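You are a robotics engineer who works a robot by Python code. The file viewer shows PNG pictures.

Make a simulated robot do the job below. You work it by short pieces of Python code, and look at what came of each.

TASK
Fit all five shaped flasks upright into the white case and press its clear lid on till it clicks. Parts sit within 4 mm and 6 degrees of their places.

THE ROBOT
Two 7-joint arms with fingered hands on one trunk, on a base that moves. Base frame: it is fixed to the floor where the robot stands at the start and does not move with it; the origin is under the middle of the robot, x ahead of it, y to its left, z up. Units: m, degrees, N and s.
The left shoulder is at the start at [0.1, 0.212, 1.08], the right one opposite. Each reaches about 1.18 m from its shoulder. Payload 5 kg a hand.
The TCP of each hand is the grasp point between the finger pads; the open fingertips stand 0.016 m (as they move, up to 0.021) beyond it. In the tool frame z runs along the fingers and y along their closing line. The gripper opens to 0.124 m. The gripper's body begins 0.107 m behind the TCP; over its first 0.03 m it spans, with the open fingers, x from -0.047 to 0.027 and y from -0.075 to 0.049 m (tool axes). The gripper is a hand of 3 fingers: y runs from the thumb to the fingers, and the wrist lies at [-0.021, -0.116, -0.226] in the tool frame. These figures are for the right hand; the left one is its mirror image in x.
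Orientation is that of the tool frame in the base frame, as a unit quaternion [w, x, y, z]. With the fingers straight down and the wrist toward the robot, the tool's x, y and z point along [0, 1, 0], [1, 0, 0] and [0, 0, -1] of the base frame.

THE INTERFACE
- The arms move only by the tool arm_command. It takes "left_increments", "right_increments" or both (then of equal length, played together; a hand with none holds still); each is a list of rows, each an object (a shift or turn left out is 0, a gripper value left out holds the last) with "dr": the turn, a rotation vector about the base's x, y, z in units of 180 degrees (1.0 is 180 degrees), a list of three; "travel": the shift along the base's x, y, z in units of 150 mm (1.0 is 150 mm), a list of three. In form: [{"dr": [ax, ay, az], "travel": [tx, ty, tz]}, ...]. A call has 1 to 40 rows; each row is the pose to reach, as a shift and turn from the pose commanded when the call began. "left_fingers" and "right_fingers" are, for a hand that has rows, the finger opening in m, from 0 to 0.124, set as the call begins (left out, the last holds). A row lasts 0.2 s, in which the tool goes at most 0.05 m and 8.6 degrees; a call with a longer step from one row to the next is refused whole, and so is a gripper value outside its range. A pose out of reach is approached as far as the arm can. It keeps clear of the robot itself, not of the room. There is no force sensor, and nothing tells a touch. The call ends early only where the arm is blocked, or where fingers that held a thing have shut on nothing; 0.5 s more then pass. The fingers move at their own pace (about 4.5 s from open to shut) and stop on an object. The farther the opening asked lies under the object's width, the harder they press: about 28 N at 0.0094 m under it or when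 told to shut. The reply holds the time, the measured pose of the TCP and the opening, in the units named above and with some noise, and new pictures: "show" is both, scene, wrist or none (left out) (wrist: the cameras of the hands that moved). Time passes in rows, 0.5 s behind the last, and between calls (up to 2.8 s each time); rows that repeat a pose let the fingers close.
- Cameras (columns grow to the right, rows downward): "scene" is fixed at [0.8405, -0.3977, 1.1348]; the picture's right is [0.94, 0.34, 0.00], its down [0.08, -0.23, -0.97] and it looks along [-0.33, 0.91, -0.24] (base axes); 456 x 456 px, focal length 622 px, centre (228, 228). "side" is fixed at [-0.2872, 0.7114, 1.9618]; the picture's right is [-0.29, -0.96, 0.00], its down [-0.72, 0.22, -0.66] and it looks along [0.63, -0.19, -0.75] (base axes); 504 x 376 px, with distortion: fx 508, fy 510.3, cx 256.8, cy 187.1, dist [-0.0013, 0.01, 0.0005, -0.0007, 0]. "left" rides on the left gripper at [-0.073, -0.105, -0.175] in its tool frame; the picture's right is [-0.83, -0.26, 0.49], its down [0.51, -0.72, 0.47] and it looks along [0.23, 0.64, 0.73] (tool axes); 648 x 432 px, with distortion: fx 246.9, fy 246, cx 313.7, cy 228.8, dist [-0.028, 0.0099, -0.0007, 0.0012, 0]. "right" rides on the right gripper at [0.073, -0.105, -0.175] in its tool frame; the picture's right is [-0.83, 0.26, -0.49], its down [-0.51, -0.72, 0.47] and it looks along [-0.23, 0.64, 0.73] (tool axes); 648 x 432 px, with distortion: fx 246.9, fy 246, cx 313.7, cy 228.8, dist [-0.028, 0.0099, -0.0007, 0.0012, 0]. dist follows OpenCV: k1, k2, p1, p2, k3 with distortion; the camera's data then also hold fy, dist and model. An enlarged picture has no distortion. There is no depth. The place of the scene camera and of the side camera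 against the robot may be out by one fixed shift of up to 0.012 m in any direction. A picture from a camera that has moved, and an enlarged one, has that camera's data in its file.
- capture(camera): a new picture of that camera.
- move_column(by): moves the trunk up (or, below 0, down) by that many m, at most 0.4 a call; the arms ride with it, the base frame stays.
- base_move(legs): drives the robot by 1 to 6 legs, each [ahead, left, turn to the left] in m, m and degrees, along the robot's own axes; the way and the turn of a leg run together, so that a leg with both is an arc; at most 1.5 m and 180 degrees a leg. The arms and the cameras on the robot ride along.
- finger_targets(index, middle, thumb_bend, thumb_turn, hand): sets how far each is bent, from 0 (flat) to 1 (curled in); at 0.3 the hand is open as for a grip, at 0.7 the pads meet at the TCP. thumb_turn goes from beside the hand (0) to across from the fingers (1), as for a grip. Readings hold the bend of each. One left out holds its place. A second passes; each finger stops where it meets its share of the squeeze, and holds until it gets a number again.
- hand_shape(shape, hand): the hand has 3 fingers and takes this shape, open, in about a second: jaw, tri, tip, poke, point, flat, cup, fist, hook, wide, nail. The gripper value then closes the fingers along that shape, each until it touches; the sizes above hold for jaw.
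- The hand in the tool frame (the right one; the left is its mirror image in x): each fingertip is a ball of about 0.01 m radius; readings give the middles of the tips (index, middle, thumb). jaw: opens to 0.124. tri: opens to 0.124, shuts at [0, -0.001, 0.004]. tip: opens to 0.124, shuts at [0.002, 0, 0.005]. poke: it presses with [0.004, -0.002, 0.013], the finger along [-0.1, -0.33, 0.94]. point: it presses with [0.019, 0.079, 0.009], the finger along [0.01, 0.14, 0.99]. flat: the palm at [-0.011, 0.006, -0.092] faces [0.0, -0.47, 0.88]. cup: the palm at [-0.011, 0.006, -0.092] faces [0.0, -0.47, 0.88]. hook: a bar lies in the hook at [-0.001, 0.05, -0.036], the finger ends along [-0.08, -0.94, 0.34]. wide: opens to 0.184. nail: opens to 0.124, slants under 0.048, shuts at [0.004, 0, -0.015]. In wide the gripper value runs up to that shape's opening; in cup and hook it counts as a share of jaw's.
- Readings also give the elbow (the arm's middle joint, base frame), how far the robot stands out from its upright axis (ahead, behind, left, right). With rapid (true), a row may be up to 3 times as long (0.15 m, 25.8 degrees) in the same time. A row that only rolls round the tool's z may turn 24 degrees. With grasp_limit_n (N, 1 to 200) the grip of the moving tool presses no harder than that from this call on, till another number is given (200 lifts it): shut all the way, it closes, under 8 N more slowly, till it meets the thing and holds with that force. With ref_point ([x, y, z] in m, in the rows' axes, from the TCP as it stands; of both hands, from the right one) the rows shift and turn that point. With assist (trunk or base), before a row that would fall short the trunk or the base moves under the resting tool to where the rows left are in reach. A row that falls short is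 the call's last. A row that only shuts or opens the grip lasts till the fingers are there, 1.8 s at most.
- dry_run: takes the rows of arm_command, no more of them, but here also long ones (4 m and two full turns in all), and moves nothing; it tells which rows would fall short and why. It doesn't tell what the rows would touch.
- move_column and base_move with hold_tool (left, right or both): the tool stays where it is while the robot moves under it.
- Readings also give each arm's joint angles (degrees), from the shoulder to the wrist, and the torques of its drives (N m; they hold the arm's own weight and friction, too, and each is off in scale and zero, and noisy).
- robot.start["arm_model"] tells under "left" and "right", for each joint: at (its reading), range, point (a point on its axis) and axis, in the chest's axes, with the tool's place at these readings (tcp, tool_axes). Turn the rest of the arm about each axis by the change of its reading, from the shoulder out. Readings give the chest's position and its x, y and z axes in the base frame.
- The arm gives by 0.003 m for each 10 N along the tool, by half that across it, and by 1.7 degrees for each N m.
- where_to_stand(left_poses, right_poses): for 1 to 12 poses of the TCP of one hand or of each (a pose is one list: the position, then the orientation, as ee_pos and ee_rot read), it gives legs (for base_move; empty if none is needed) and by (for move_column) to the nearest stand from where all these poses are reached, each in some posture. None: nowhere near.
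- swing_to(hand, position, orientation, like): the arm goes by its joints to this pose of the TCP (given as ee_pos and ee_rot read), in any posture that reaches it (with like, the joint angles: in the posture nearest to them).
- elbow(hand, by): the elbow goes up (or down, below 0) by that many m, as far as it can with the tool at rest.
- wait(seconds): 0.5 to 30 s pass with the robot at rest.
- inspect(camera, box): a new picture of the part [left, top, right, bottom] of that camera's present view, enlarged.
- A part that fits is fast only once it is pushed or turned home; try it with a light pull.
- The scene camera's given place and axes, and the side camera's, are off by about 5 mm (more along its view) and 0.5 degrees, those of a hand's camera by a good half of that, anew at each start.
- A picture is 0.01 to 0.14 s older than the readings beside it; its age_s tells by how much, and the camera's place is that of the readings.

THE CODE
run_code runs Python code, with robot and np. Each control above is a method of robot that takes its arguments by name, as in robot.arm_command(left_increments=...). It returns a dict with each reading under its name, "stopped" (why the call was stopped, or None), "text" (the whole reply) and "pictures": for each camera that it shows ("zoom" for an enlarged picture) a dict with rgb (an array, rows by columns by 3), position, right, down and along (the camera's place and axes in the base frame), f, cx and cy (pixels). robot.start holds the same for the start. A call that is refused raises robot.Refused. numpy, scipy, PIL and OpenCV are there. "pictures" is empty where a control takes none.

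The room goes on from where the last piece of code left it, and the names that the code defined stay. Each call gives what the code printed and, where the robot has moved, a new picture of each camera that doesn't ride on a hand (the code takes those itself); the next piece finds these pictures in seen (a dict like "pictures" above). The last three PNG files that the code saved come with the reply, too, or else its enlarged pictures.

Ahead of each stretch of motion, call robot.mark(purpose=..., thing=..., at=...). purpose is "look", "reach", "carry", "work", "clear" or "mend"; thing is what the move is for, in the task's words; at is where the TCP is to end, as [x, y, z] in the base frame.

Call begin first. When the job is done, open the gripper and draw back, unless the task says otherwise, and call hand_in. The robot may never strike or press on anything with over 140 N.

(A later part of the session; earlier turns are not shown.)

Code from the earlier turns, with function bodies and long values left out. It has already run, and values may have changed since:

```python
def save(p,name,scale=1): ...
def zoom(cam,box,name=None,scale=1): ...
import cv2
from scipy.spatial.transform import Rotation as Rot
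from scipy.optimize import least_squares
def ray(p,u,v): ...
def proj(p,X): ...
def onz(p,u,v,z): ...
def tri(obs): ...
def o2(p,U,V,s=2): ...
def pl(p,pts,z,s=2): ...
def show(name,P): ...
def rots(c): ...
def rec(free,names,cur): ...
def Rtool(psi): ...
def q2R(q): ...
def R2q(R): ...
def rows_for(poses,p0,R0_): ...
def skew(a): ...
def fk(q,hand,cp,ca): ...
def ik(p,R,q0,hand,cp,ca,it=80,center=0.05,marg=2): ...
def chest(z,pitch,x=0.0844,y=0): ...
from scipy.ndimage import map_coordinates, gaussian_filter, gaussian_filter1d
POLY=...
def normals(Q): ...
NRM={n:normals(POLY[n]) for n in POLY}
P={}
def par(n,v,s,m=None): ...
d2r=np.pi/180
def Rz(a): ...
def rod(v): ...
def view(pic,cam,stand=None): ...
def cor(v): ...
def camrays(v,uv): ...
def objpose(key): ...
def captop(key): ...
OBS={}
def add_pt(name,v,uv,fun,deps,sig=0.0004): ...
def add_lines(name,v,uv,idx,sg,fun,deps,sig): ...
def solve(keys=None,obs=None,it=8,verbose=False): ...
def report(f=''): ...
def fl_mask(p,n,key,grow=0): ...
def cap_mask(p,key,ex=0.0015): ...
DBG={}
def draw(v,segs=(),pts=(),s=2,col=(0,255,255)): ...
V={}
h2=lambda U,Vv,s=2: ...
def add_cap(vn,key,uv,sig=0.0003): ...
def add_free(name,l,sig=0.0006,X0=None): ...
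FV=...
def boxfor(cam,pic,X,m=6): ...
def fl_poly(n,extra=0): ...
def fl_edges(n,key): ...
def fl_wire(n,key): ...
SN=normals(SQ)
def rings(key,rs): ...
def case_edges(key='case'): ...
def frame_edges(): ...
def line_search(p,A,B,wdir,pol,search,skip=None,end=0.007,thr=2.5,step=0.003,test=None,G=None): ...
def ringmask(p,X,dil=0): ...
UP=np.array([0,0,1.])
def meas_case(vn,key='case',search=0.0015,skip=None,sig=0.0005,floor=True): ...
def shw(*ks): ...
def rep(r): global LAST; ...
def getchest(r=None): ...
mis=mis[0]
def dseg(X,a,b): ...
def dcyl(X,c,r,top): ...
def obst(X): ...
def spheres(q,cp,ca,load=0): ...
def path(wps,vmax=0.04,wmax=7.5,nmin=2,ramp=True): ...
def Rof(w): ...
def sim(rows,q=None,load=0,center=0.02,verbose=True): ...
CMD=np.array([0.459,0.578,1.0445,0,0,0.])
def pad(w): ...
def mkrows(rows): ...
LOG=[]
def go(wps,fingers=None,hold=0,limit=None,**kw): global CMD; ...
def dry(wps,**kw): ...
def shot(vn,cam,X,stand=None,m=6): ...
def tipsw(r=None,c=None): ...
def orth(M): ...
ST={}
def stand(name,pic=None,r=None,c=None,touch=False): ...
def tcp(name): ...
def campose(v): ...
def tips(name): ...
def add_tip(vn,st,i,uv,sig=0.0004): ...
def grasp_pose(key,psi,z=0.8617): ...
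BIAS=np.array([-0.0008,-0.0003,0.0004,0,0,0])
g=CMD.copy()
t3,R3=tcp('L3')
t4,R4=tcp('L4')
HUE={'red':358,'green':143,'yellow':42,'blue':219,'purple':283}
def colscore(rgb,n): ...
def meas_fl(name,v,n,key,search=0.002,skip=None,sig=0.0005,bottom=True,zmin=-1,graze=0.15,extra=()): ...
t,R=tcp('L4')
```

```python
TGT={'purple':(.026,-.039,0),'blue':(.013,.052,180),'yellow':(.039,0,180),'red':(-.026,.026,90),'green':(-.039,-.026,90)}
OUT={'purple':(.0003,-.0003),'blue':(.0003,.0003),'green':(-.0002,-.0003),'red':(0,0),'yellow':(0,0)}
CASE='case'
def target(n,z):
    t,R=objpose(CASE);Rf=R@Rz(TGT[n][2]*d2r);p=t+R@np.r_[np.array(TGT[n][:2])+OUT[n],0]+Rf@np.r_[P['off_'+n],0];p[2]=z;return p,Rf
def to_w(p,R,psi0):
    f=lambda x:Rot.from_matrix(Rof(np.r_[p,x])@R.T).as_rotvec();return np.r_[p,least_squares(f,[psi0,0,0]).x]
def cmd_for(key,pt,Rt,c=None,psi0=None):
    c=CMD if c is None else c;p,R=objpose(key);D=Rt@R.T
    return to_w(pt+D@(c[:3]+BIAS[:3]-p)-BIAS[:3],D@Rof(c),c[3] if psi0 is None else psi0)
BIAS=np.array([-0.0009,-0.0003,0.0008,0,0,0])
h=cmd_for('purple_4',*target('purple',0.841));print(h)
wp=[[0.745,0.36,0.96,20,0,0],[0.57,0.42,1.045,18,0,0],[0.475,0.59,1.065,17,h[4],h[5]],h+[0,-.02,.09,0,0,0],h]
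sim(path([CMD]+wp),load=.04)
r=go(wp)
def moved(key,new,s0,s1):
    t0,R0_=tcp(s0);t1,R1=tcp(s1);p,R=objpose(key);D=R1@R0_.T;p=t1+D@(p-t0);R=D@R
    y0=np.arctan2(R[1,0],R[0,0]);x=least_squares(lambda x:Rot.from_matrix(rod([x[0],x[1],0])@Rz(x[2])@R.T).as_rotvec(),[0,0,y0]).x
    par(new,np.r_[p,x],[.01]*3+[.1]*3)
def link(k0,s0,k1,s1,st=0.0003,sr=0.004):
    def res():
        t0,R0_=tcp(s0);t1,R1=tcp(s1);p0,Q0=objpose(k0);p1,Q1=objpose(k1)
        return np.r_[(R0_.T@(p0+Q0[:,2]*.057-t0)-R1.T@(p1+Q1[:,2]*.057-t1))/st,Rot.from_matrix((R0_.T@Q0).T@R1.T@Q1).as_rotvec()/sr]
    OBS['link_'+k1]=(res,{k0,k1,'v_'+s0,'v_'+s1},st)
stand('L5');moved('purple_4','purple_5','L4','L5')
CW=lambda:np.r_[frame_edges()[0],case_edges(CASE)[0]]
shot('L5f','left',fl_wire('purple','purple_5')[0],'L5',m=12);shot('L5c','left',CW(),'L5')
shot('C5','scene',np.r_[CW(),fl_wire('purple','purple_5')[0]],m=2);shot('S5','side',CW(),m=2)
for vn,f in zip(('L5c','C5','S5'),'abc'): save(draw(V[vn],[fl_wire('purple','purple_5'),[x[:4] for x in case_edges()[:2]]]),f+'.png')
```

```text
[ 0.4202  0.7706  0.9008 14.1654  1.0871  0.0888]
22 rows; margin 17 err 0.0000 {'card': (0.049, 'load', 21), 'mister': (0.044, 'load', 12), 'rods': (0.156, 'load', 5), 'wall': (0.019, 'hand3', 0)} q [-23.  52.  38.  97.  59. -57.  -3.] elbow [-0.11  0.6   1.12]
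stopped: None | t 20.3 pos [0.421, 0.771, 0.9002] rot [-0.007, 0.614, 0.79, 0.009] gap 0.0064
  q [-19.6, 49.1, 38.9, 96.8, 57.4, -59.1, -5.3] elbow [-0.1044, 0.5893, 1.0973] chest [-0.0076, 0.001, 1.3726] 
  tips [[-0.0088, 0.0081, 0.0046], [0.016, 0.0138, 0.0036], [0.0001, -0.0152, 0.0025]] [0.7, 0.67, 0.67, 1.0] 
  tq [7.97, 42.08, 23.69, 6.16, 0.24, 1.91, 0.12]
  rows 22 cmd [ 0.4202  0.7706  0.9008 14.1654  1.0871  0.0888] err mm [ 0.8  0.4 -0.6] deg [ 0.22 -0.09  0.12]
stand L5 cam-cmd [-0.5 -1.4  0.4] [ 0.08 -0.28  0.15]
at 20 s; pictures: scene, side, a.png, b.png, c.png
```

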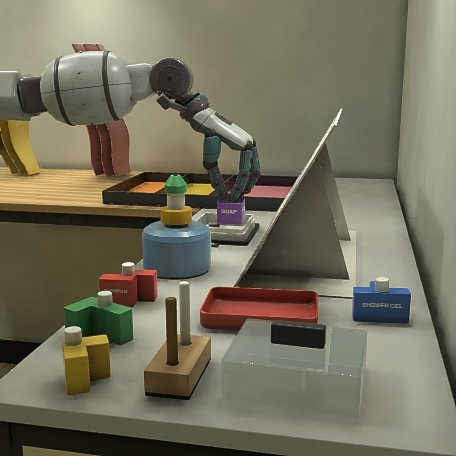

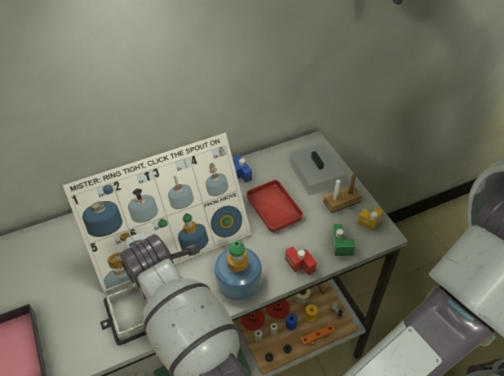

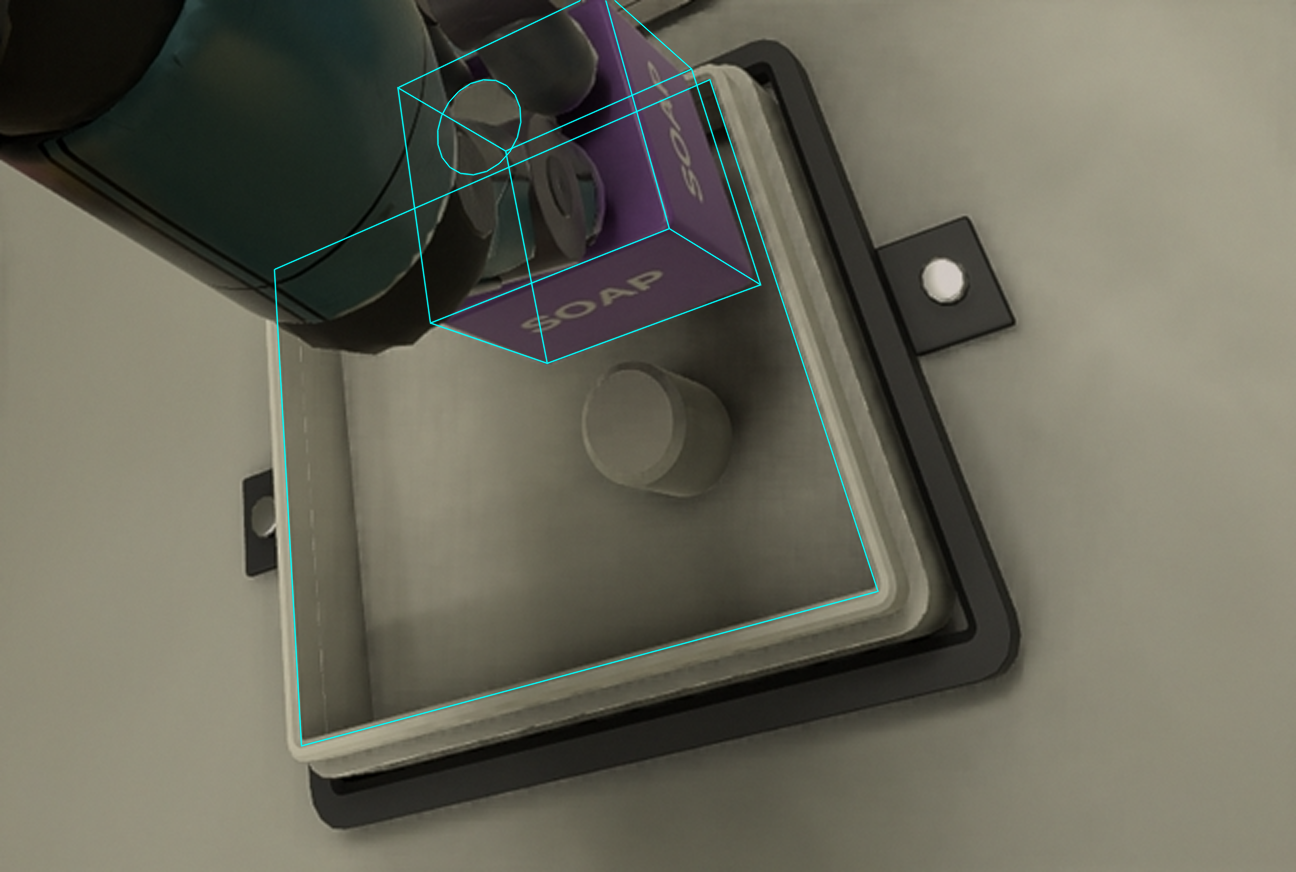

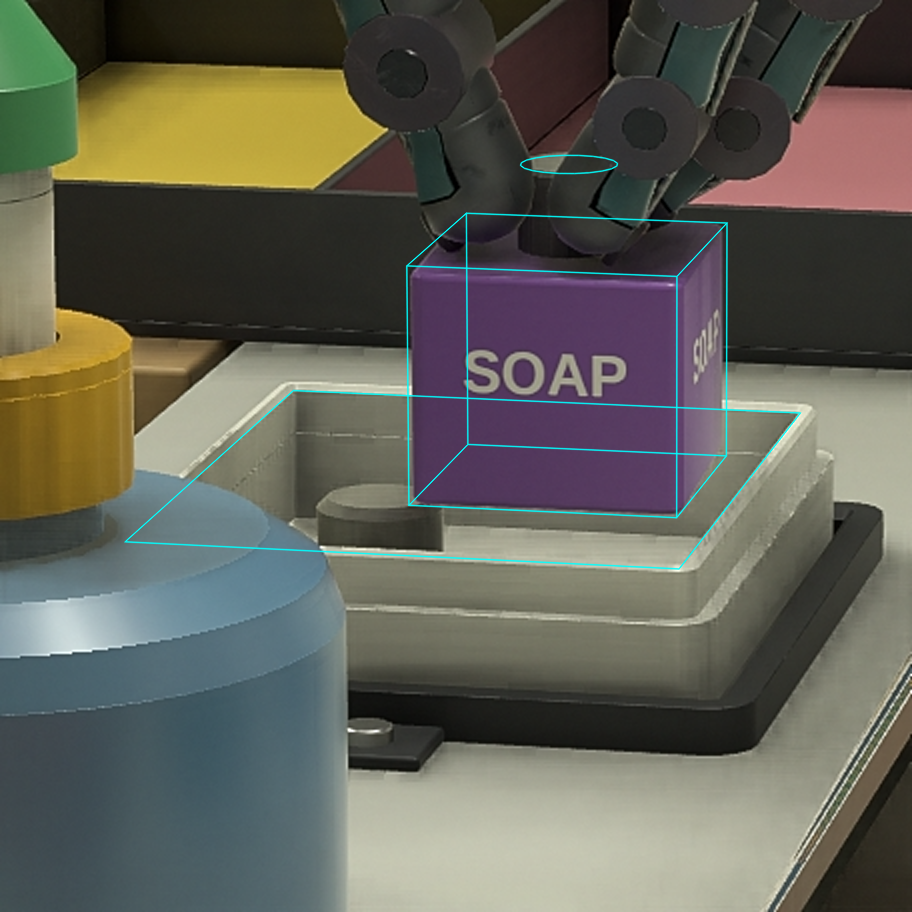

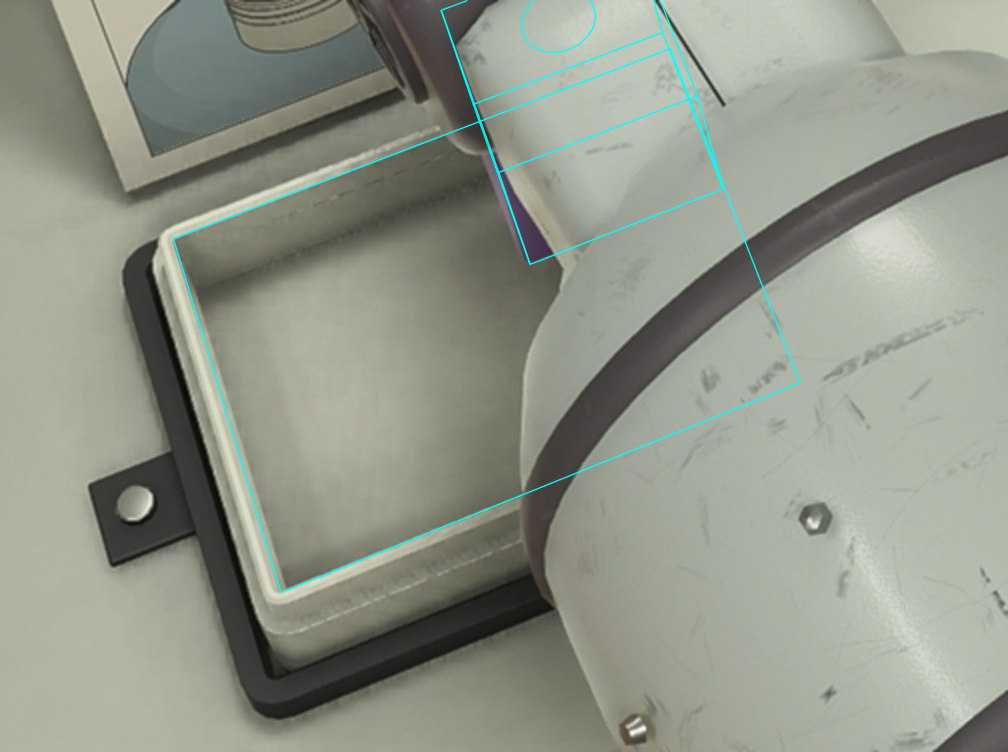

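```python
HP=np.array([(0,400),(200,340),(450,290),(520,300),(620,390),(680,480),(690,560),(680,630),(620,675),(550,690),(420,590),(335,700),(115,864),(0,864)])/2
HPr=camrays(V['l0'],HP);HPr=HPr[:,:2]/HPr[:,2:]
PLACED={}
def occl(vn,items=(),dil=7):
    v=V[vn];p=cor(v);M=np.zeros(p['rgb'].shape[:2],np.uint8)
    if v['cam']=='left': cv2.fillPoly(M,[np.round(HPr*p['f']+[p['cx'],p['cy']]).astype(np.int32)],1)
    if v['cam']=='scene':
        a=np.linspace(0,6.28,24)
        for rr,z in((.054,.872),(.045,.884),(.027,.92),(.018,.97)):
            c=np.c_[np.cos(a),np.sin(a)]*rr+mis[:2];M|=ringmask(p,np.r_[np.c_[c,np.full(24,.8)],np.c_[c,np.full(24,z)]])
    for n,key in list(items)+list(PLACED.items()):
        A,B=fl_wire(n,key);m=len(POLY[n]);T=proj(p,A[:m]);Bo=A[m:2*m].copy()
        if key.endswith('_in'): Bo[:,2]=0.831
        Bo=proj(p,Bo)
        for poly in [T]+[np.array([T[i],T[(i+1)%m],Bo[(i+1)%m],Bo[i]]) for i in range(m)]: cv2.fillPoly(M,[np.round(poly).astype(np.int32)],1)
        M|=cap_mask(p,key)
    return cv2.dilate(M,np.ones((dil,dil),np.uint8))
def rel(n,key):
    p,R=objpose(key);pt,Rt=target(n,0.8043);Rc=objpose(CASE)[1]
    print(key,'offset from aim (case axes) mm',(Rc.T@(p-pt)*1000).round(2),'deg',np.degrees(Rc.T@Rot.from_matrix(R@Rt.T).as_rotvec()).round(2))
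link('purple_4','L4','purple_5','L5')
add_free('bolt1',[('L5c',942,280)]);add_free('post',[('L5c',631,421)])
for srch in (0.002,0.001):
    for vn in('L5f','C5'): print(meas_fl('e_purple_'+vn,V[vn],'purple','purple_5',srch),end=' ')
    print(meas_case('L5c',search=srch,skip=occl('L5c',[('purple','purple_5')])))
    if srch<0.002:
        for n,l in FV.items():
            for vn in l+(['L1p','L2p','C2p'] if n=='purple' else []): meas_fl('e_%s_%s'%(n,vn),V[vn],n,n,srch)
    sd=solve()
shw('dim','cdim','fdim','case','frame','cam_left','purple_5','v_L5',*['off_'+n for n in FV]);report('5');rel('purple','purple_5')
save(draw(V['L5c'],[],[DBG['case_L5c'],DBG['frame_L5c']]),'a.png');save(draw(V['C5'],[],[DBG['e_purple_C5']]),'b.png');save(draw(V['L5f'],[],[DBG['e_purple_L5f']]),'c.png')
```

```text
88 90 (100, 42)
86 89 (102, 42)
dim [0.026  0.0008 0.0453 0.0027 0.009  0.0149] +- [0.     0.0001 0.0001 0.0002 0.0002 0.0001] yaw 0.85
cdim [0.0524 0.0652 0.0318 0.0033 0.0043 0.0219 0.0069 0.001 ] +- [0.0001 0.0002 0.0003 0.0002 0.0002 0.0002 0.0002 0.0003] yaw 0.06
fdim [0.068  0.0812 0.0097] +- [0.0001 0.0001 0.0006] yaw 0.55
case [0.3884 0.8111 0.1429] +- [0.0005 0.0006 0.0013] yaw 8.19
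frame [0.3885 0.8114 0.1428] +- [0.0005 0.0006 0.0014] yaw 8.18
cam_left [-0.0028  0.0031  0.0028 -0.0019  0.001   0.0022] +- [0.0005 0.0004 0.0004 0.0015 0.0016 0.0015] yaw 0.13
purple_5 [0.4198 0.7775 0.8398 0.0131 0.0043 0.166 ] +- [0.0005 0.0006 0.0003 0.0047 0.0039 0.0036] yaw 9.51
v_L5 [-0.      0.0002 -0.0001 -0.0011  0.      0.0005] +- [0.0004 0.0004 0.0003 0.0015 0.0016 0.0013] yaw 0.03
off_red [-0. -0.] +- [0. 0.] yaw -0.00
off_green [-0.0005  0.0006] +- [0.0003 0.0003] yaw 0.03
off_yellow [0.     0.0008] +- [0.0002 0.0004] yaw 0.05
off_blue [-0.0003 -0.0001] +- [0.0002 0.0002] yaw -0.01
off_purple [-0. -0.] +- [0. 0.] yaw -0.00
   link_purple_5 6 rms 0.56 med 0.28
   bolt1_L5c 2 rms 0.12 med 0.09
   post_L5c 2 rms 0.13 med 0.11
   e_purple_L5f 86 rms 0.16 med 0.12
   e_purple_C5 89 rms 0.17 med 0.12
   case_L5c 102 rms 0.07 med 0.02
   frame_L5c 42 rms 0.06 med 0.01
purple_5 offset from aim (case axes) mm [-0.04  1.52 35.51] deg [0.78 0.13 1.33]
at 20 s; pictures: a.png, b.png, c.png
```

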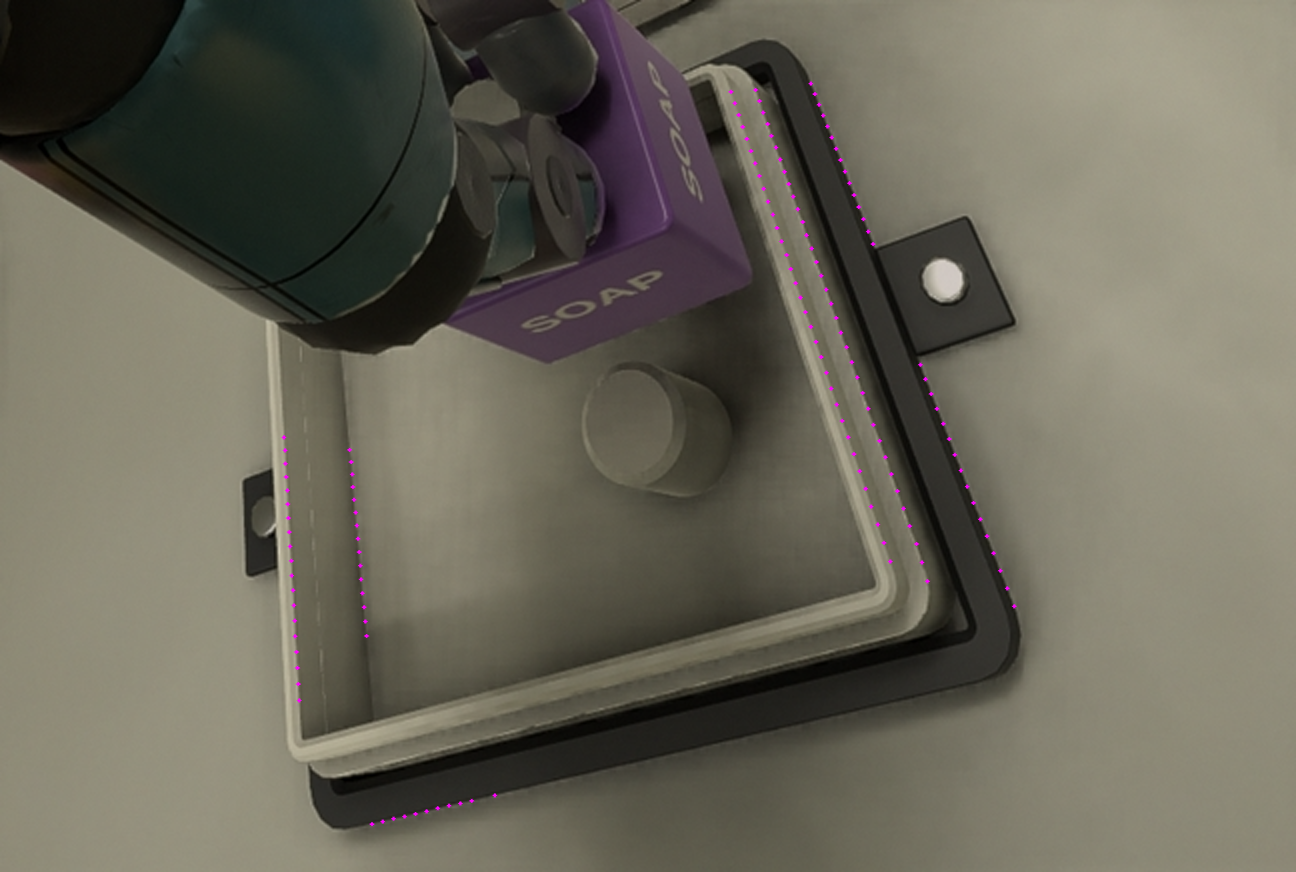

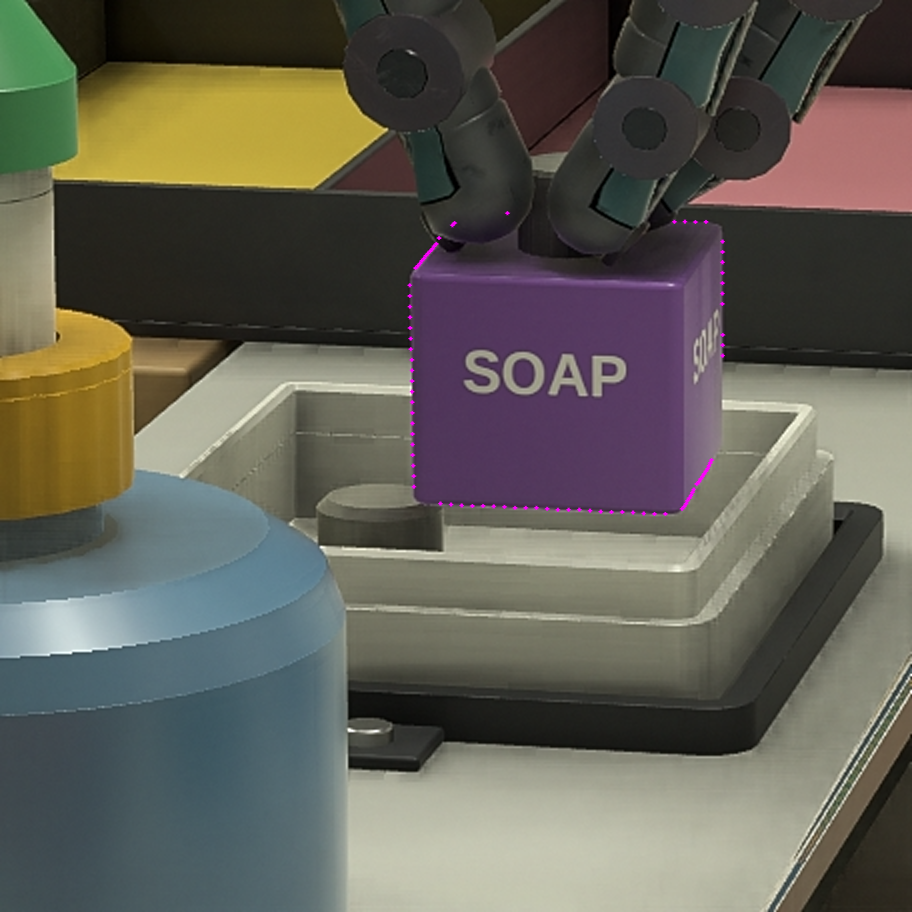

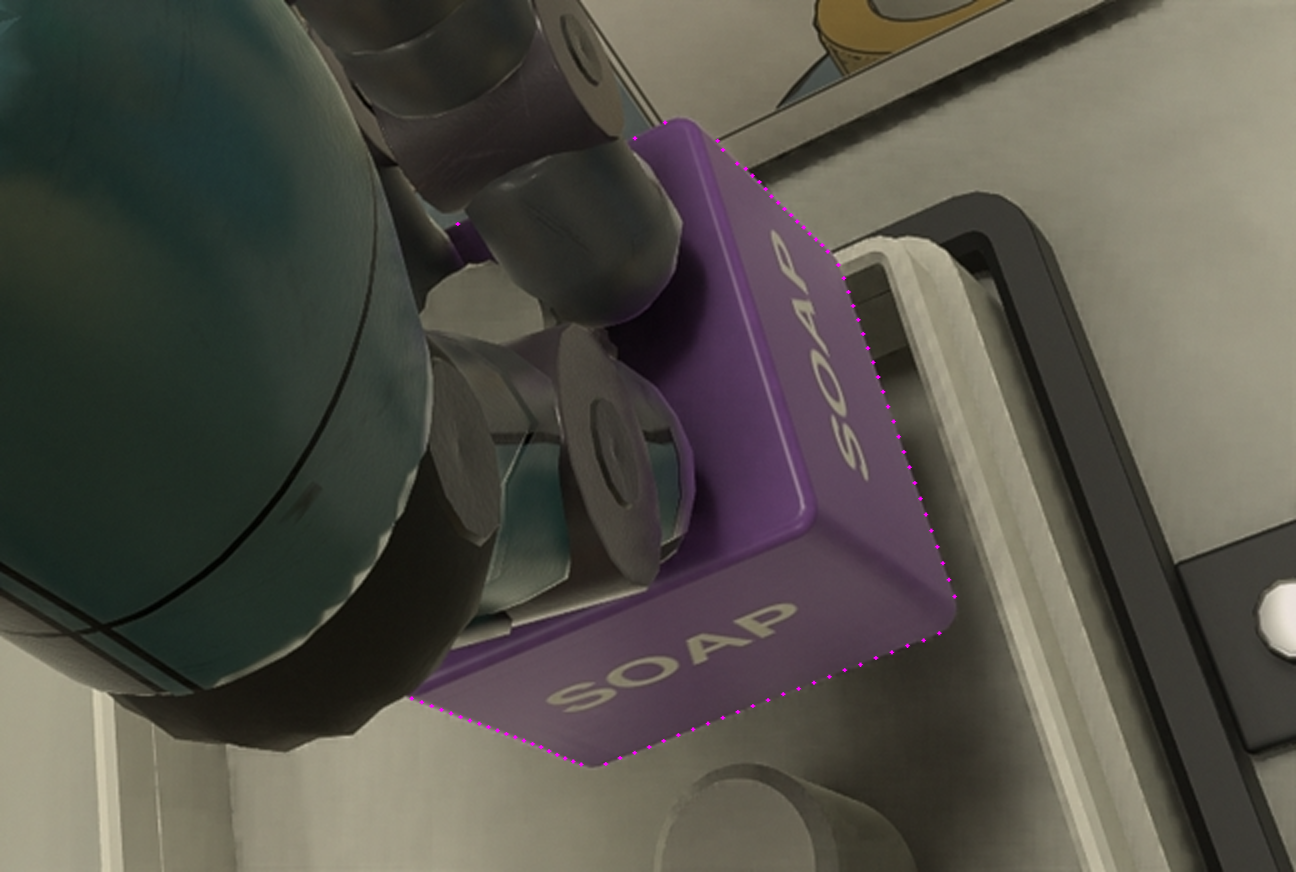

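```python
OBS.pop('link_purple_5')
par('dim',np.r_[P['dim'],.002,.002],[.00003,.0003,.001,.001,.0002,.001,.001,.001],[.026,.0009,.045,.002,.009,.015,.002,.002])
def fl_edges(n,key):
    p,g,h,r,cr,ch,rb,rv=P['dim'];m=len(POLY[n]);ring=lambda r,z:np.c_[fl_poly(n,r),np.full(m,z)]
    top=ring(r,h-r);bot=ring(rb,rb)
    A=np.r_[top,bot,ring(rv,.003)];B=np.r_[np.roll(top,-1,0),np.roll(bot,-1,0),ring(rv,h-.003)]
    t,R=objpose(key);return A@R.T+t,B@R.T+t,np.repeat([r,rb,rv],m)
def add_lines(name,v,uv,idx,sg,fun,deps,sig):
    d=camrays(v,uv);idx=np.array(idx);sg=np.array(sg)
    def res():
        o,R=campose(v);A,B,r=fun();n=np.cross(d@R.T,(B-A)[idx]);n/=np.linalg.norm(n,axis=1)[:,None]
        return (np.einsum('ij,ij->i',o-A[idx],n)-sg*(r[idx] if np.ndim(r) else r))/sig
    OBS[name]=(res,set(deps)|{'cam_'+v['cam'],'v_%s'%v['stand']},sig)
def meas_fl(name,v,n,key,search=0.002,skip=None,sig=0.0005,bottom=True,zmin=-1,graze=0.15,extra=()):
    p=cor(v);rgb=p['rgb'];Hh,W=rgb.shape[:2];S=colscore(rgb,n);G=rgb.astype(np.float32)
    A,B,rr=fl_edges(n,key);m=len(A)//3;t,R=objpose(key);o=p['position']
    N=np.c_[NRM[n],np.zeros(m)]@R.T;up=R[:,2]
    M=fl_mask(p,n,key)|cap_mask(p,key)
    uv=[];idx=[];sg=[]
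    for e in range(3*m):
        i=e%m;n1=N[i];n2=[up,-up,N[i-1]][e//m];dv=(o-A[e])/np.linalg.norm(o-A[e]);r=rr[e]
        if e//m==1 and not bottom: continue
        if (n1@dv)*(n2@dv)>=0 or max(n1@dv,n2@dv)<graze: continue
        if e//m==2 and np.cross(N[i-1],N[i])@up<0: continue
        L=np.linalg.norm(B[e]-A[e]);got=[]
        for s in np.arange(0.001,L,0.002):
            X=A[e]+(B[e]-A[e])*s/L
            if X[2]<zmin: continue
            w=np.cross(X-o,B[e]-A[e]);w/=np.linalg.norm(w);sgn=np.sign(w@(n1+n2));w*=sgn
            u0,u1,u2=proj(p,[X+w*r,X+w*(r+0.001),X+w*r+(B[e]-A[e])/L*0.001]);tg=(u2-u0)/np.linalg.norm(u2-u0);nn=np.array([-tg[1],tg[0]]);k=(u1-u0)@nn
            if k<0: nn=-nn;k=-k
            if not(4<u0[0]<W-5 and 4<u0[1]<Hh-5): continue
            uo=np.clip(np.round(u0+nn*k*2.5).astype(int),0,[W-1,Hh-1]);ui=np.round(u0).astype(int)
            if M[uo[1],uo[0]] or M[ui[1],ui[0]] or (skip is not None and skip[ui[1],ui[0]]): continue
            w_=max(search*1000*k,3);xs=np.arange(-w_-6,w_+6,0.25)
            pts=u0+xs[:,None,None]*nn+np.array([-2,-1,0,1,2])[None,:,None]*tg
            sc=map_coordinates(S,[pts[...,1],pts[...,0]],order=1,mode='nearest').mean(1)
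            ds=-gaussian_filter1d(sc,6,order=1);ds[np.abs(xs)>w_+2]=0;j=ds.argmax()
            if ds[j]<0.04: continue
            pr=np.stack([map_coordinates(G[...,c],[pts[...,1],pts[...,0]],order=1,mode='nearest').mean(1) for c in range(3)],1)
            g0=np.linalg.norm(gaussian_filter1d(pr,3,axis=0,order=1),axis=1);gm=g0.copy();gm[(xs-xs[j]>1.5)|(xs-xs[j]<-3)]=0;j=gm.argmax()
            if abs(xs[j])>w_ or g0[j]*4<2 or g0[j]<max(g0[j-1],g0[j+1]): continue
            got.append((s,xs[j],u0+xs[j]*nn,sgn))
        if len(got)<3: continue
        s_=np.array([g[0] for g in got]);x_=np.array([g[1] for g in got]);best=None
        for a in range(len(got)):
            for b in range(a+1,len(got)):
                sl=(x_[b]-x_[a])/(s_[b]-s_[a])
                if abs(sl)/k/1000>0.12: continue
                inl=np.abs(x_-x_[a]-sl*(s_-s_[a]))<0.7
                if best is None or inl.sum()>best.sum(): best=inl
        if best is None or best.sum()<3: continue
        for g,b in zip(got,best):
            if b: uv.append(g[2]);idx.append(e);sg.append(g[3])
    DBG[name]=np.array(uv)
    if uv: add_lines(name,v,uv,idx,sg,lambda:fl_edges(n,key),[key,'dim','zt','off_'+n]+(['cdim'] if key.endswith('_in') else [])+list(extra),sig)
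    else: OBS.pop(name,None)
    return len(uv)
def meas_case(vn,key=None,search=0.0015,skip=None,sig=0.0005,floor=True):
    key=key or CASE
    v=V[vn];p=cor(v);o=p['position'];A,B,_=case_edges(key);t,R=objpose(key);N=np.c_[SN,np.zeros(4)]@R.T
    if skip is None: skip=np.zeros(p['rgb'].shape[:2],np.uint8)
    uv=[];idx=[];lim=0.05 if v['cam']=='left' else 0.15
    for e in range(16 if floor else 12):
        i=e%4;k=e//4;dv=o-A[e];f=N[i]@dv/np.hypot(N[i]@dv,dv[2])
        if k in(0,3) and f>-0.12: continue
        if k in(1,2) and f<lim: continue
        sk=skip|(1-ringmask(p,A[:4],-15)) if k==3 else skip
        r=line_search(p,A[e],B[e],UP,0 if k==3 else 1,search,sk,test=lambda a,b:a>35 and b>55,thr=2)
        uv+=r;idx+=[e]*len(r)
    DBG['case_'+vn]=np.array(uv);OBS.pop('case_'+vn,None)
    if uv: add_lines('case_'+vn,v,uv,idx,np.zeros(len(uv)),lambda:case_edges(key),[key,'cdim','zt'],sig)
    cm=ringmask(p,A[:12],9)|skip;A,B,_=frame_edges();uv2=[];idx=[]
    for i in range(4):
        e=i+(4 if N[i]@(o-A[i])>0 else 0)
        r=line_search(p,A[e],B[e],N[i],1,search,cm,end=0.01,thr=6,test=lambda a,b:a<75 and b>a+20);uv2+=r;idx+=[e]*len(r)
    DBG['frame_'+vn]=np.array(uv2);OBS.pop('frame_'+vn,None)
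    if uv2: add_lines('frame_'+vn,v,uv2,idx,np.zeros(len(uv2)),frame_edges,['frame','fdim','zt'],sig)
    return len(uv),len(uv2)
for it in range(2):
    for vn in('L5f','C5'): meas_fl('e_purple_'+vn,V[vn],'purple','purple_5',.001)
    for vn in('L4p','C4p'): meas_fl('e_purple_'+vn,V[vn],'purple','purple_4',.001)
    print(meas_case('L5c',search=.001,skip=occl('L5c',[('purple','purple_5')])))
    for n,l in FV.items():
        for vn in l+(['L1p','L2p','C2p'] if n=='purple' else []): meas_fl('e_%s_%s'%(n,vn),V[vn],n,n,.001)
    sd=solve()
print(P['dim']*1000,sd['dim']*1000,P['cdim']*1000)
shw('case','frame','cam_left','purple_4','purple_5','v_L5',*['off_'+n for n in FV]);report('e_');rel('purple','purple_5')
```

```text
Traceback (most recent call last):
  File "code29", line 84, in <module>
    print(meas_case('L5c',search=.001,skip=occl('L5c',[('purple','purple_5')])))
                                           ~~~~^^^^^^^^^^^^^^^^^^^^^^^^^^^^^^^
  File "code28", line 13, in occl
    A,B=fl_wire(n,key);m=len(POLY[n]);T=proj(p,A[:m]);Bo=A[m:2*m].copy()
        ~~~~~~~^^^^^^^
  File "code16", line 10, in fl_wire
    p,g,h,r,cr,ch=P['dim'];Q=fl_poly(n);m=len(Q);top=np.c_[Q,np.full(m,h)];bot=np.c_[Q,np.zeros(m)]
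    ^^^^^^^^^^^^^
ValueError: too many values to unpack (expected 6)
at 20 s; pictures: none, as the robot has not moved
```

```python
def fl_wire(n,key):
    p,g,h,r,cr,ch=P['dim'][:6];Q=fl_poly(n);m=len(Q);top=np.c_[Q,np.full(m,h)];bot=np.c_[Q,np.zeros(m)]
    a=np.linspace(0,2*np.pi,21);c=np.c_[np.cos(a)*cr,np.sin(a)*cr,np.full(21,h+ch)]
    A=np.r_[top,bot,bot,c[:-1]];B=np.r_[np.roll(top,-1,0),np.roll(bot,-1,0),top,c[1:]];t,R=objpose(key);return A@R.T+t,B@R.T+t
for it in range(2):
    for vn in('L5f','C5'): meas_fl('e_purple_'+vn,V[vn],'purple','purple_5',.001)
    for vn in('L4p','C4p'): meas_fl('e_purple_'+vn,V[vn],'purple','purple_4',.001)
    print(meas_case('L5c',search=.001,skip=occl('L5c',[('purple','purple_5')])))
    for n,l in FV.items():
        for vn in l+(['L1p','L2p','C2p'] if n=='purple' else []): meas_fl('e_%s_%s'%(n,vn),V[vn],n,n,.001)
    sd=solve()
print(P['dim']*1000,sd['dim']*1000,P['cdim']*1000)
shw('case','frame','cam_left','purple_4','purple_5','v_L5',*['off_'+n for n in FV]);report('e_');rel('purple','purple_5')
```

```text
(142, 78)
(141, 78)
[25.9896  0.6823 43.9284  1.2293  9.     15.7424  2.02    3.3568] [0.0256 0.0555 0.1608 0.2898 0.2    0.1664 0.283  0.1995] [52.2709 65.1192 31.8307  3.6146  4.2806 21.769   7.1198  0.9717]
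case [0.3882 0.8117 0.1434] +- [0.0005 0.0006 0.0013] yaw 8.22
frame [0.3883 0.8119 0.1434] +- [0.0005 0.0006 0.0014] yaw 8.21
cam_left [-0.0032  0.0025  0.003  -0.0049  0.001   0.0025] +- [0.0005 0.0004 0.0004 0.0015 0.0016 0.0015] yaw 0.14
purple_4 [ 0.7656  0.362   0.8299 -0.0127 -0.0067  0.245 ] +- [0.0004 0.0007 0.0004 0.0116 0.0053 0.0057] yaw 14.04
purple_5 [0.4197 0.7781 0.8405 0.0275 0.0054 0.1701] +- [0.0005 0.0006 0.0003 0.0047 0.0047 0.0038] yaw 9.75
v_L5 [-0.      0.0002 -0.0001 -0.0005  0.0009  0.0002] +- [0.0004 0.0004 0.0003 0.0015 0.0016 0.0013] yaw 0.01
off_red [ 0. -0.] +- [0. 0.] yaw -0.00
off_green [-0.0003  0.0005] +- [0.0003 0.0003] yaw 0.03
off_yellow [0.0001 0.0006] +- [0.0002 0.0004] yaw 0.03
off_blue [-0.0002 -0.0001] +- [0.0002 0.0002] yaw -0.01
off_purple [-0. -0.] +- [0. 0.] yaw -0.00
   cap_blue_c2 2 rms 0.26 med 0.23
   cap_blue_l2 2 rms 0.11 med 0.09
   cap_blue_r1 2 rms 0.24 med 0.23
   cap_blue_scard 2 rms 0.12 med 0.09
   cap_purple_c2 2 rms 0.15 med 0.11
   cap_purple_l2 2 rms 0.21 med 0.16
   cap_purple_r1 2 rms 0.04 med 0.04
   cap_purple_scard 2 rms 0.24 med 0.20
   e_red_c1 104 rms 0.13 med 0.11
   e_red_s1 141 rms 0.07 med 0.02
   e_red_l1 140 rms 0.07 med 0.04
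   e_green_c1 95 rms 0.09 med 0.01
   e_green_s1 106 rms 0.20 med 0.15
   e_yellow_c1 47 rms 0.09 med 0.01
   e_yellow_s1 119 rms 0.15 med 0.02
   e_blue_c2 59 rms 0.06 med 0.04
   e_blue_l2 132 rms 0.10 med 0.01
   e_blue_r1 114 rms 0.05 med 0.03
   e_blue_scard 56 rms 0.11 med 0.02
   e_purple_c2 68 rms 0.18 med 0.06
   e_purple_l2 124 rms 0.08 med 0.01
   e_purple_r1 130 rms 0.06 med 0.03
   e_purple_scard 126 rms 0.09 med 0.03
   case_scase 159 rms 0.14 med 0.10
   frame_scase 109 rms 0.08 med 0.05
   case_ccase 200 rms 0.13 med 0.08
   frame_ccase 62 rms 0.06 med 0.02
   case_lcase 147 rms 0.03 med 0.02
   frame_lcase 62 rms 0.04 med 0.04
   cap_purple_L1p 2 rms 0.11 med 0.09
   cap_blue_L1p 2 rms 0.21 med 0.15
   e_purple_L1p 88 rms 0.08 med 0.04
   cap_purple_L2p 2 rms 0.06 med 0.05
   cap_purple_C2p 2 rms 0.04 med 0.04
   e_purple_L2p 59 rms 0.10 med 0.04
   e_purple_C2p 37 rms 0.27 med 0.12
   e_purple_C4p 54 rms 0.11 med 0.08
   e_purple_L4p 77 rms 0.05 med 0.03
   e_purple_L5f 87 rms 0.07 med 0.05
   e_purple_C5 93 rms 0.12 med 0.05
   case_L5c 141 rms 0.09 med 0.03
   frame_L5c 78 rms 0.11 med 0.09
purple_5 offset from aim (case axes) mm [ 0.09  1.52 36.17] deg [1.6  0.06 1.53]
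at 20 s; pictures: none, as the robot has not moved
```

```python
def aim(n,key,z,dx=0,dy=0):
    pt,Rt=target(n,z);return cmd_for(key,pt+objpose(CASE)[1]@[dx,dy,0],Rt)
def golines(segs,fingers=None,limit=None,hold=0):
    global CMD
    rows=[];c=CMD
    for w,n in segs: w=pad(w);rows+=[c+(w-c)*(i+1)/n for i in range(n)];c=w
    rows+=[c]*hold;a=dict(left_increments=mkrows(rows))
    if fingers is not None:a['left_fingers']=fingers
    if limit is not None:a['grasp_limit_n']=limit
    r=robot.arm_command(**a);CMD=c.copy();rep(r)
    e=np.array(r['left_ee_pos'])-CMD[:3];er=np.degrees(Rot.from_matrix(q2R(r['left_ee_rot'])@Rof(CMD).T).as_rotvec())
    print('  rows',len(rows),'cmd',CMD,'err mm',(e*1000).round(1),'deg',er.round(2));LOG.append((CMD.copy(),r))
    if r['stopped']: print(r['text'])
    return r
def look_held(n,k0,s0,s,inside=False,side=False,first=0.002):
    global CASE
    stand(s,touch=inside);key=n+'_'+s;moved(k0,key,s0,s)
    ck='case_'+s;par(ck,P[CASE],[.001,.001,.01]) if inside else None
    if inside: CASE=ck
    shot(s+'f','left',fl_wire(n,key)[0],s,m=12);shot(s+'c','left',CW(),s)
    shot(s+'C','scene',np.r_[CW(),fl_wire(n,key)[0]],m=2)
    vs=[s+'f',s+'C']
    if side: shot(s+'S','side',np.r_[CW(),fl_wire(n,key)[0]],m=2);vs.append(s+'S')
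    for srch in (first,0.001,0.0008):
        o=[meas_fl('e_%s_%s'%(n,vn),V[vn],n,key,srch,zmin=0.834 if inside and vn[-1]!='f' else -1,skip=inskip(vn) if inside and vn[-1]=='f' else (occl0(vn) if vn[-1]=='C' else None)) for vn in vs]
        o+=[meas_case(vn,search=srch,skip=occl(vn,[(n,key)]),floor=False) for vn in ([s+'c',s+'C'] if inside else [s+'c'])]
        sd=solve([key,'v_'+s]+([CASE] if inside else []))
    print(o,'sd',sd[key]*[1000,1000,1000,57,57,57]);report('_'+s);print('case',P[CASE],np.degrees(P[CASE][2]));rel(n,key)
    t,R=tcp(s);print('cap in tool',R.T@(captop(key)-t),'tcp-cmd',(t-CMD[:3])*1000)
    cw=[x[:4] for x in case_edges(CASE)[:2]]
    save(draw(V[s+'f'],[fl_wire(n,key),cw],[DBG['e_%s_%sf'%(n,s)]]),'a.png')
    save(draw(V[s+'C'],[],[DBG['e_%s_%sC'%(n,s)]]),'b.png')
    save(draw(V[s+'c'],[],[DBG['case_'+s+'c'],DBG['frame_'+s+'c']]),'c.png')
    return key
def occl0(vn):
    global PLACED
    k=PLACED;PLACED={};M=occl(vn);PLACED=k;return M
def inskip(vn):
    # rim band: silhouette cut by the rim is no flask edge
    p=cor(V[vn]);A,B,_=case_edges(CASE);M=np.zeros(p['rgb'].shape[:2],np.uint8);N=np.c_[SN,np.zeros(4)]@objpose(CASE)[1].T
    for i in range(4):
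        if N[i]@(p['position']-A[i])>0: M|=ringmask(p,[A[i]+[0,0,.001],B[i]+[0,0,.001],A[12+i]+N[i]*.007,B[12+i]+N[i]*.007],5)
    return M
n='purple';k='purple_5'
r=golines([(aim(n,k,0.835,-.0007,.0009),2),(aim(n,k,0.826,-.0007,.0009),3),(aim(n,k,0.809),3),(aim(n,k,0.8048),2)])
k=look_held(n,k,'L5','L6',inside=True)
```

```text
stopped: None | t 22.8 pos [0.4196, 0.7701, 0.8659] rot [0.004, 0.625, 0.78, -0.003] gap 0.0064
  q [-18.3, 48.2, 36.4, 93.0, 60.4, -56.5, -10.0] elbow [-0.1005, 0.5842, 1.0891] chest [-0.0078, 0.001, 1.3726] 
  tips [[-0.0088, 0.0081, 0.0046], [0.016, 0.0138, 0.0036], [0.0001, -0.0152, 0.0025]] [0.7, 0.67, 0.67, 1.0] 
  tq [8.54, 43.12, 22.54, 6.35, 0.54, 1.94, 0.11]
  rows 10 cmd [ 0.4199  0.7708  0.8653 12.6362 -0.4939 -0.2072] err mm [-0.3 -0.7  0.6] deg [-0.06  0.06 -0.05]
stand L6 cam-cmd [-0.9 -0.7  0.6] [-0.07 -0.1   0.08]
[19, 28, (146, 81), (106, 64)] sd [0.3627 0.4157 0.1821 0.4918 0.6431 0.615 ]
   e_purple_L6f 19 rms 0.18 med 0.10
   e_purple_L6C 28 rms 0.16 med 0.12
   case_L6c 146 rms 0.29 med 0.31
   frame_L6c 81 rms 0.09 med 0.05
   case_L6C 106 rms 0.11 med 0.07
   frame_L6C 64 rms 0.08 med 0.03
case [0.3881 0.8118 0.1434] 8.214066157536262
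purple_L6 offset from aim (case axes) mm [-1.17 -1.51  0.77] deg [ 0.   -1.01  1.66]
cap in tool [0.0052 0.     0.0008] tcp-cmd [-0.9625 -0.9765  0.2691]
at 23 s; pictures: scene, side, a.png, b.png, c.png
```

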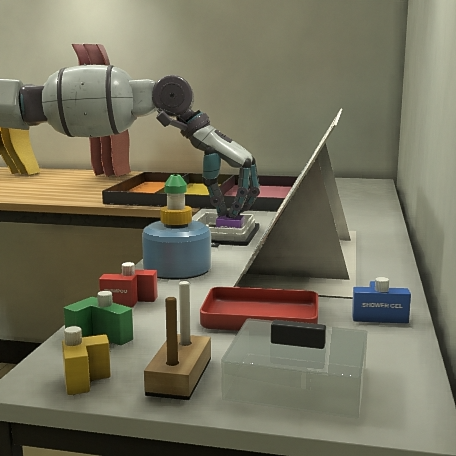

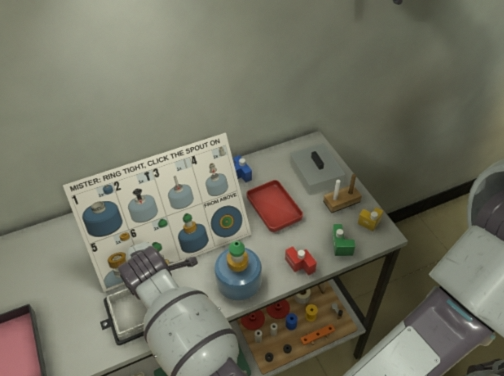

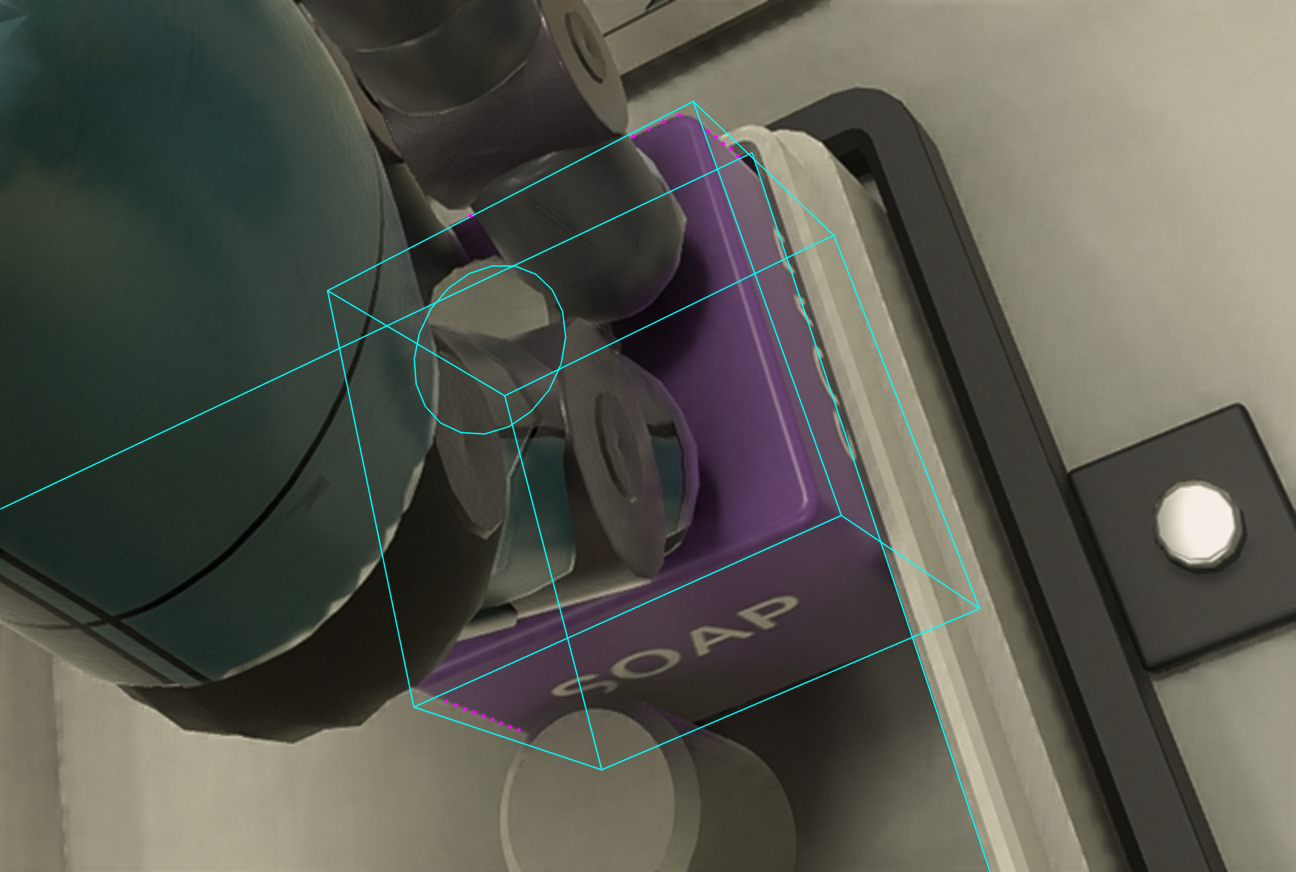

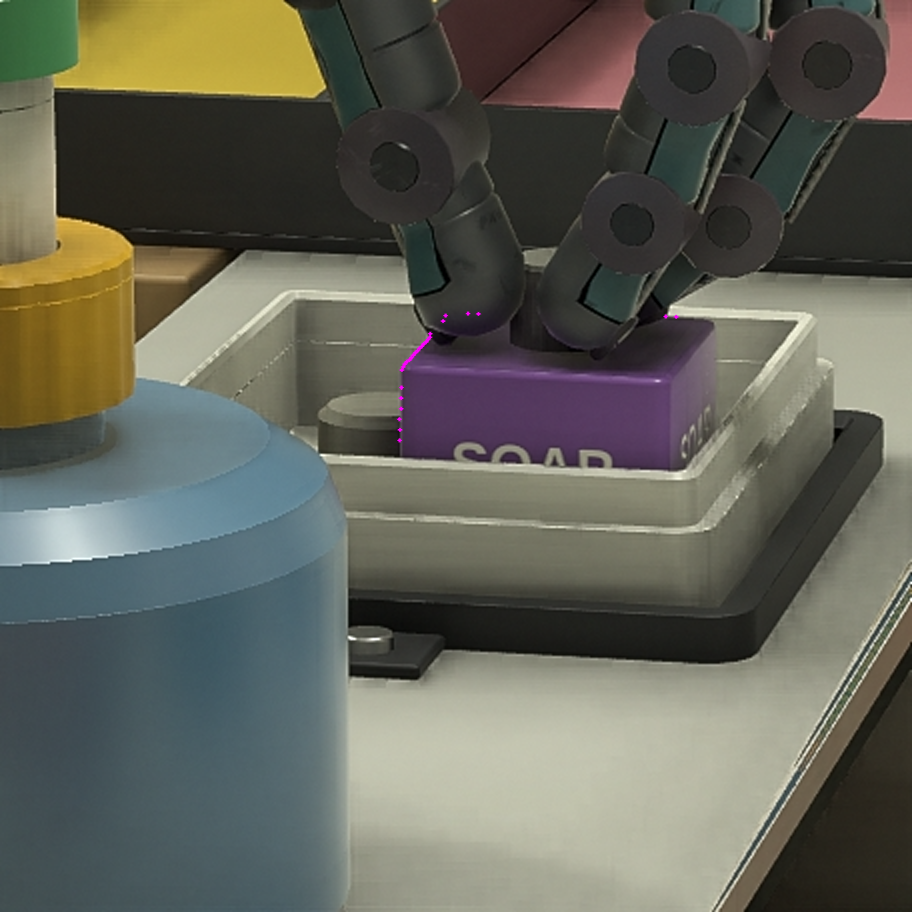

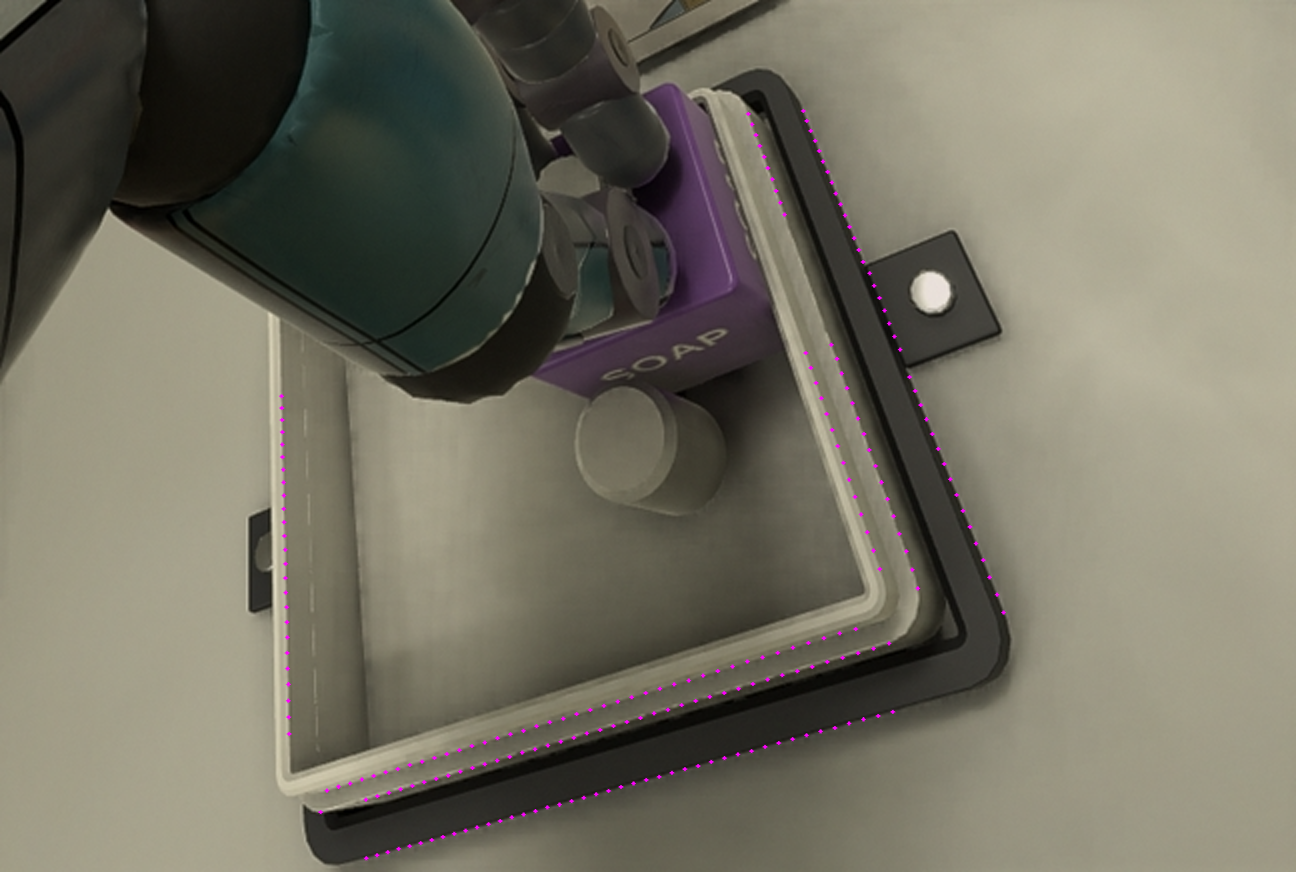

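```python
def canon(vn,f=1400,box=(-.13,-.08,.33,.42)):
    p=V[vn]['pic'];xs=np.arange(box[0],box[2],1/f);ys=np.arange(box[1],box[3],1/f);X,Y=np.meshgrid(xs*p['f']+p['cx'],ys*p['f']+p['cy'])
    return cv2.remap(p['rgb'],X.astype(np.float32),Y.astype(np.float32),cv2.INTER_LINEAR)
def overlay(a,b,name):
    A=canon(a).mean(2);B=canon(b).mean(2);save(np.clip(np.dstack([A,B,B])*1.6,0,255).astype(np.uint8),name,1.5)
overlay('L5f','L6f','a.png');overlay('L4p','L5f','b.png')
for o in ('e_purple_L6f','e_purple_L6C'): OBS.pop(o)
sd=solve(['v_L6',CASE]);moved('purple_5','purple_L6','L5','L6');rel('purple','purple_L6');print(tcp('L6')[0]-CMD[:3],tcp('L5')[0]-ST['L5']['cmd'][:3])
save(draw(V['L6C'],[fl_wire('purple','purple_L6')]),'c.png')
```

```text
purple_L6 offset from aim (case axes) mm [-1.33 -0.92  0.9 ] deg [-0.19  0.21 -0.18]
[-0.0009 -0.001   0.0003] [ 0.0001 -0.0001 -0.0001]
at 23 s; pictures: a.png, b.png, c.png
```

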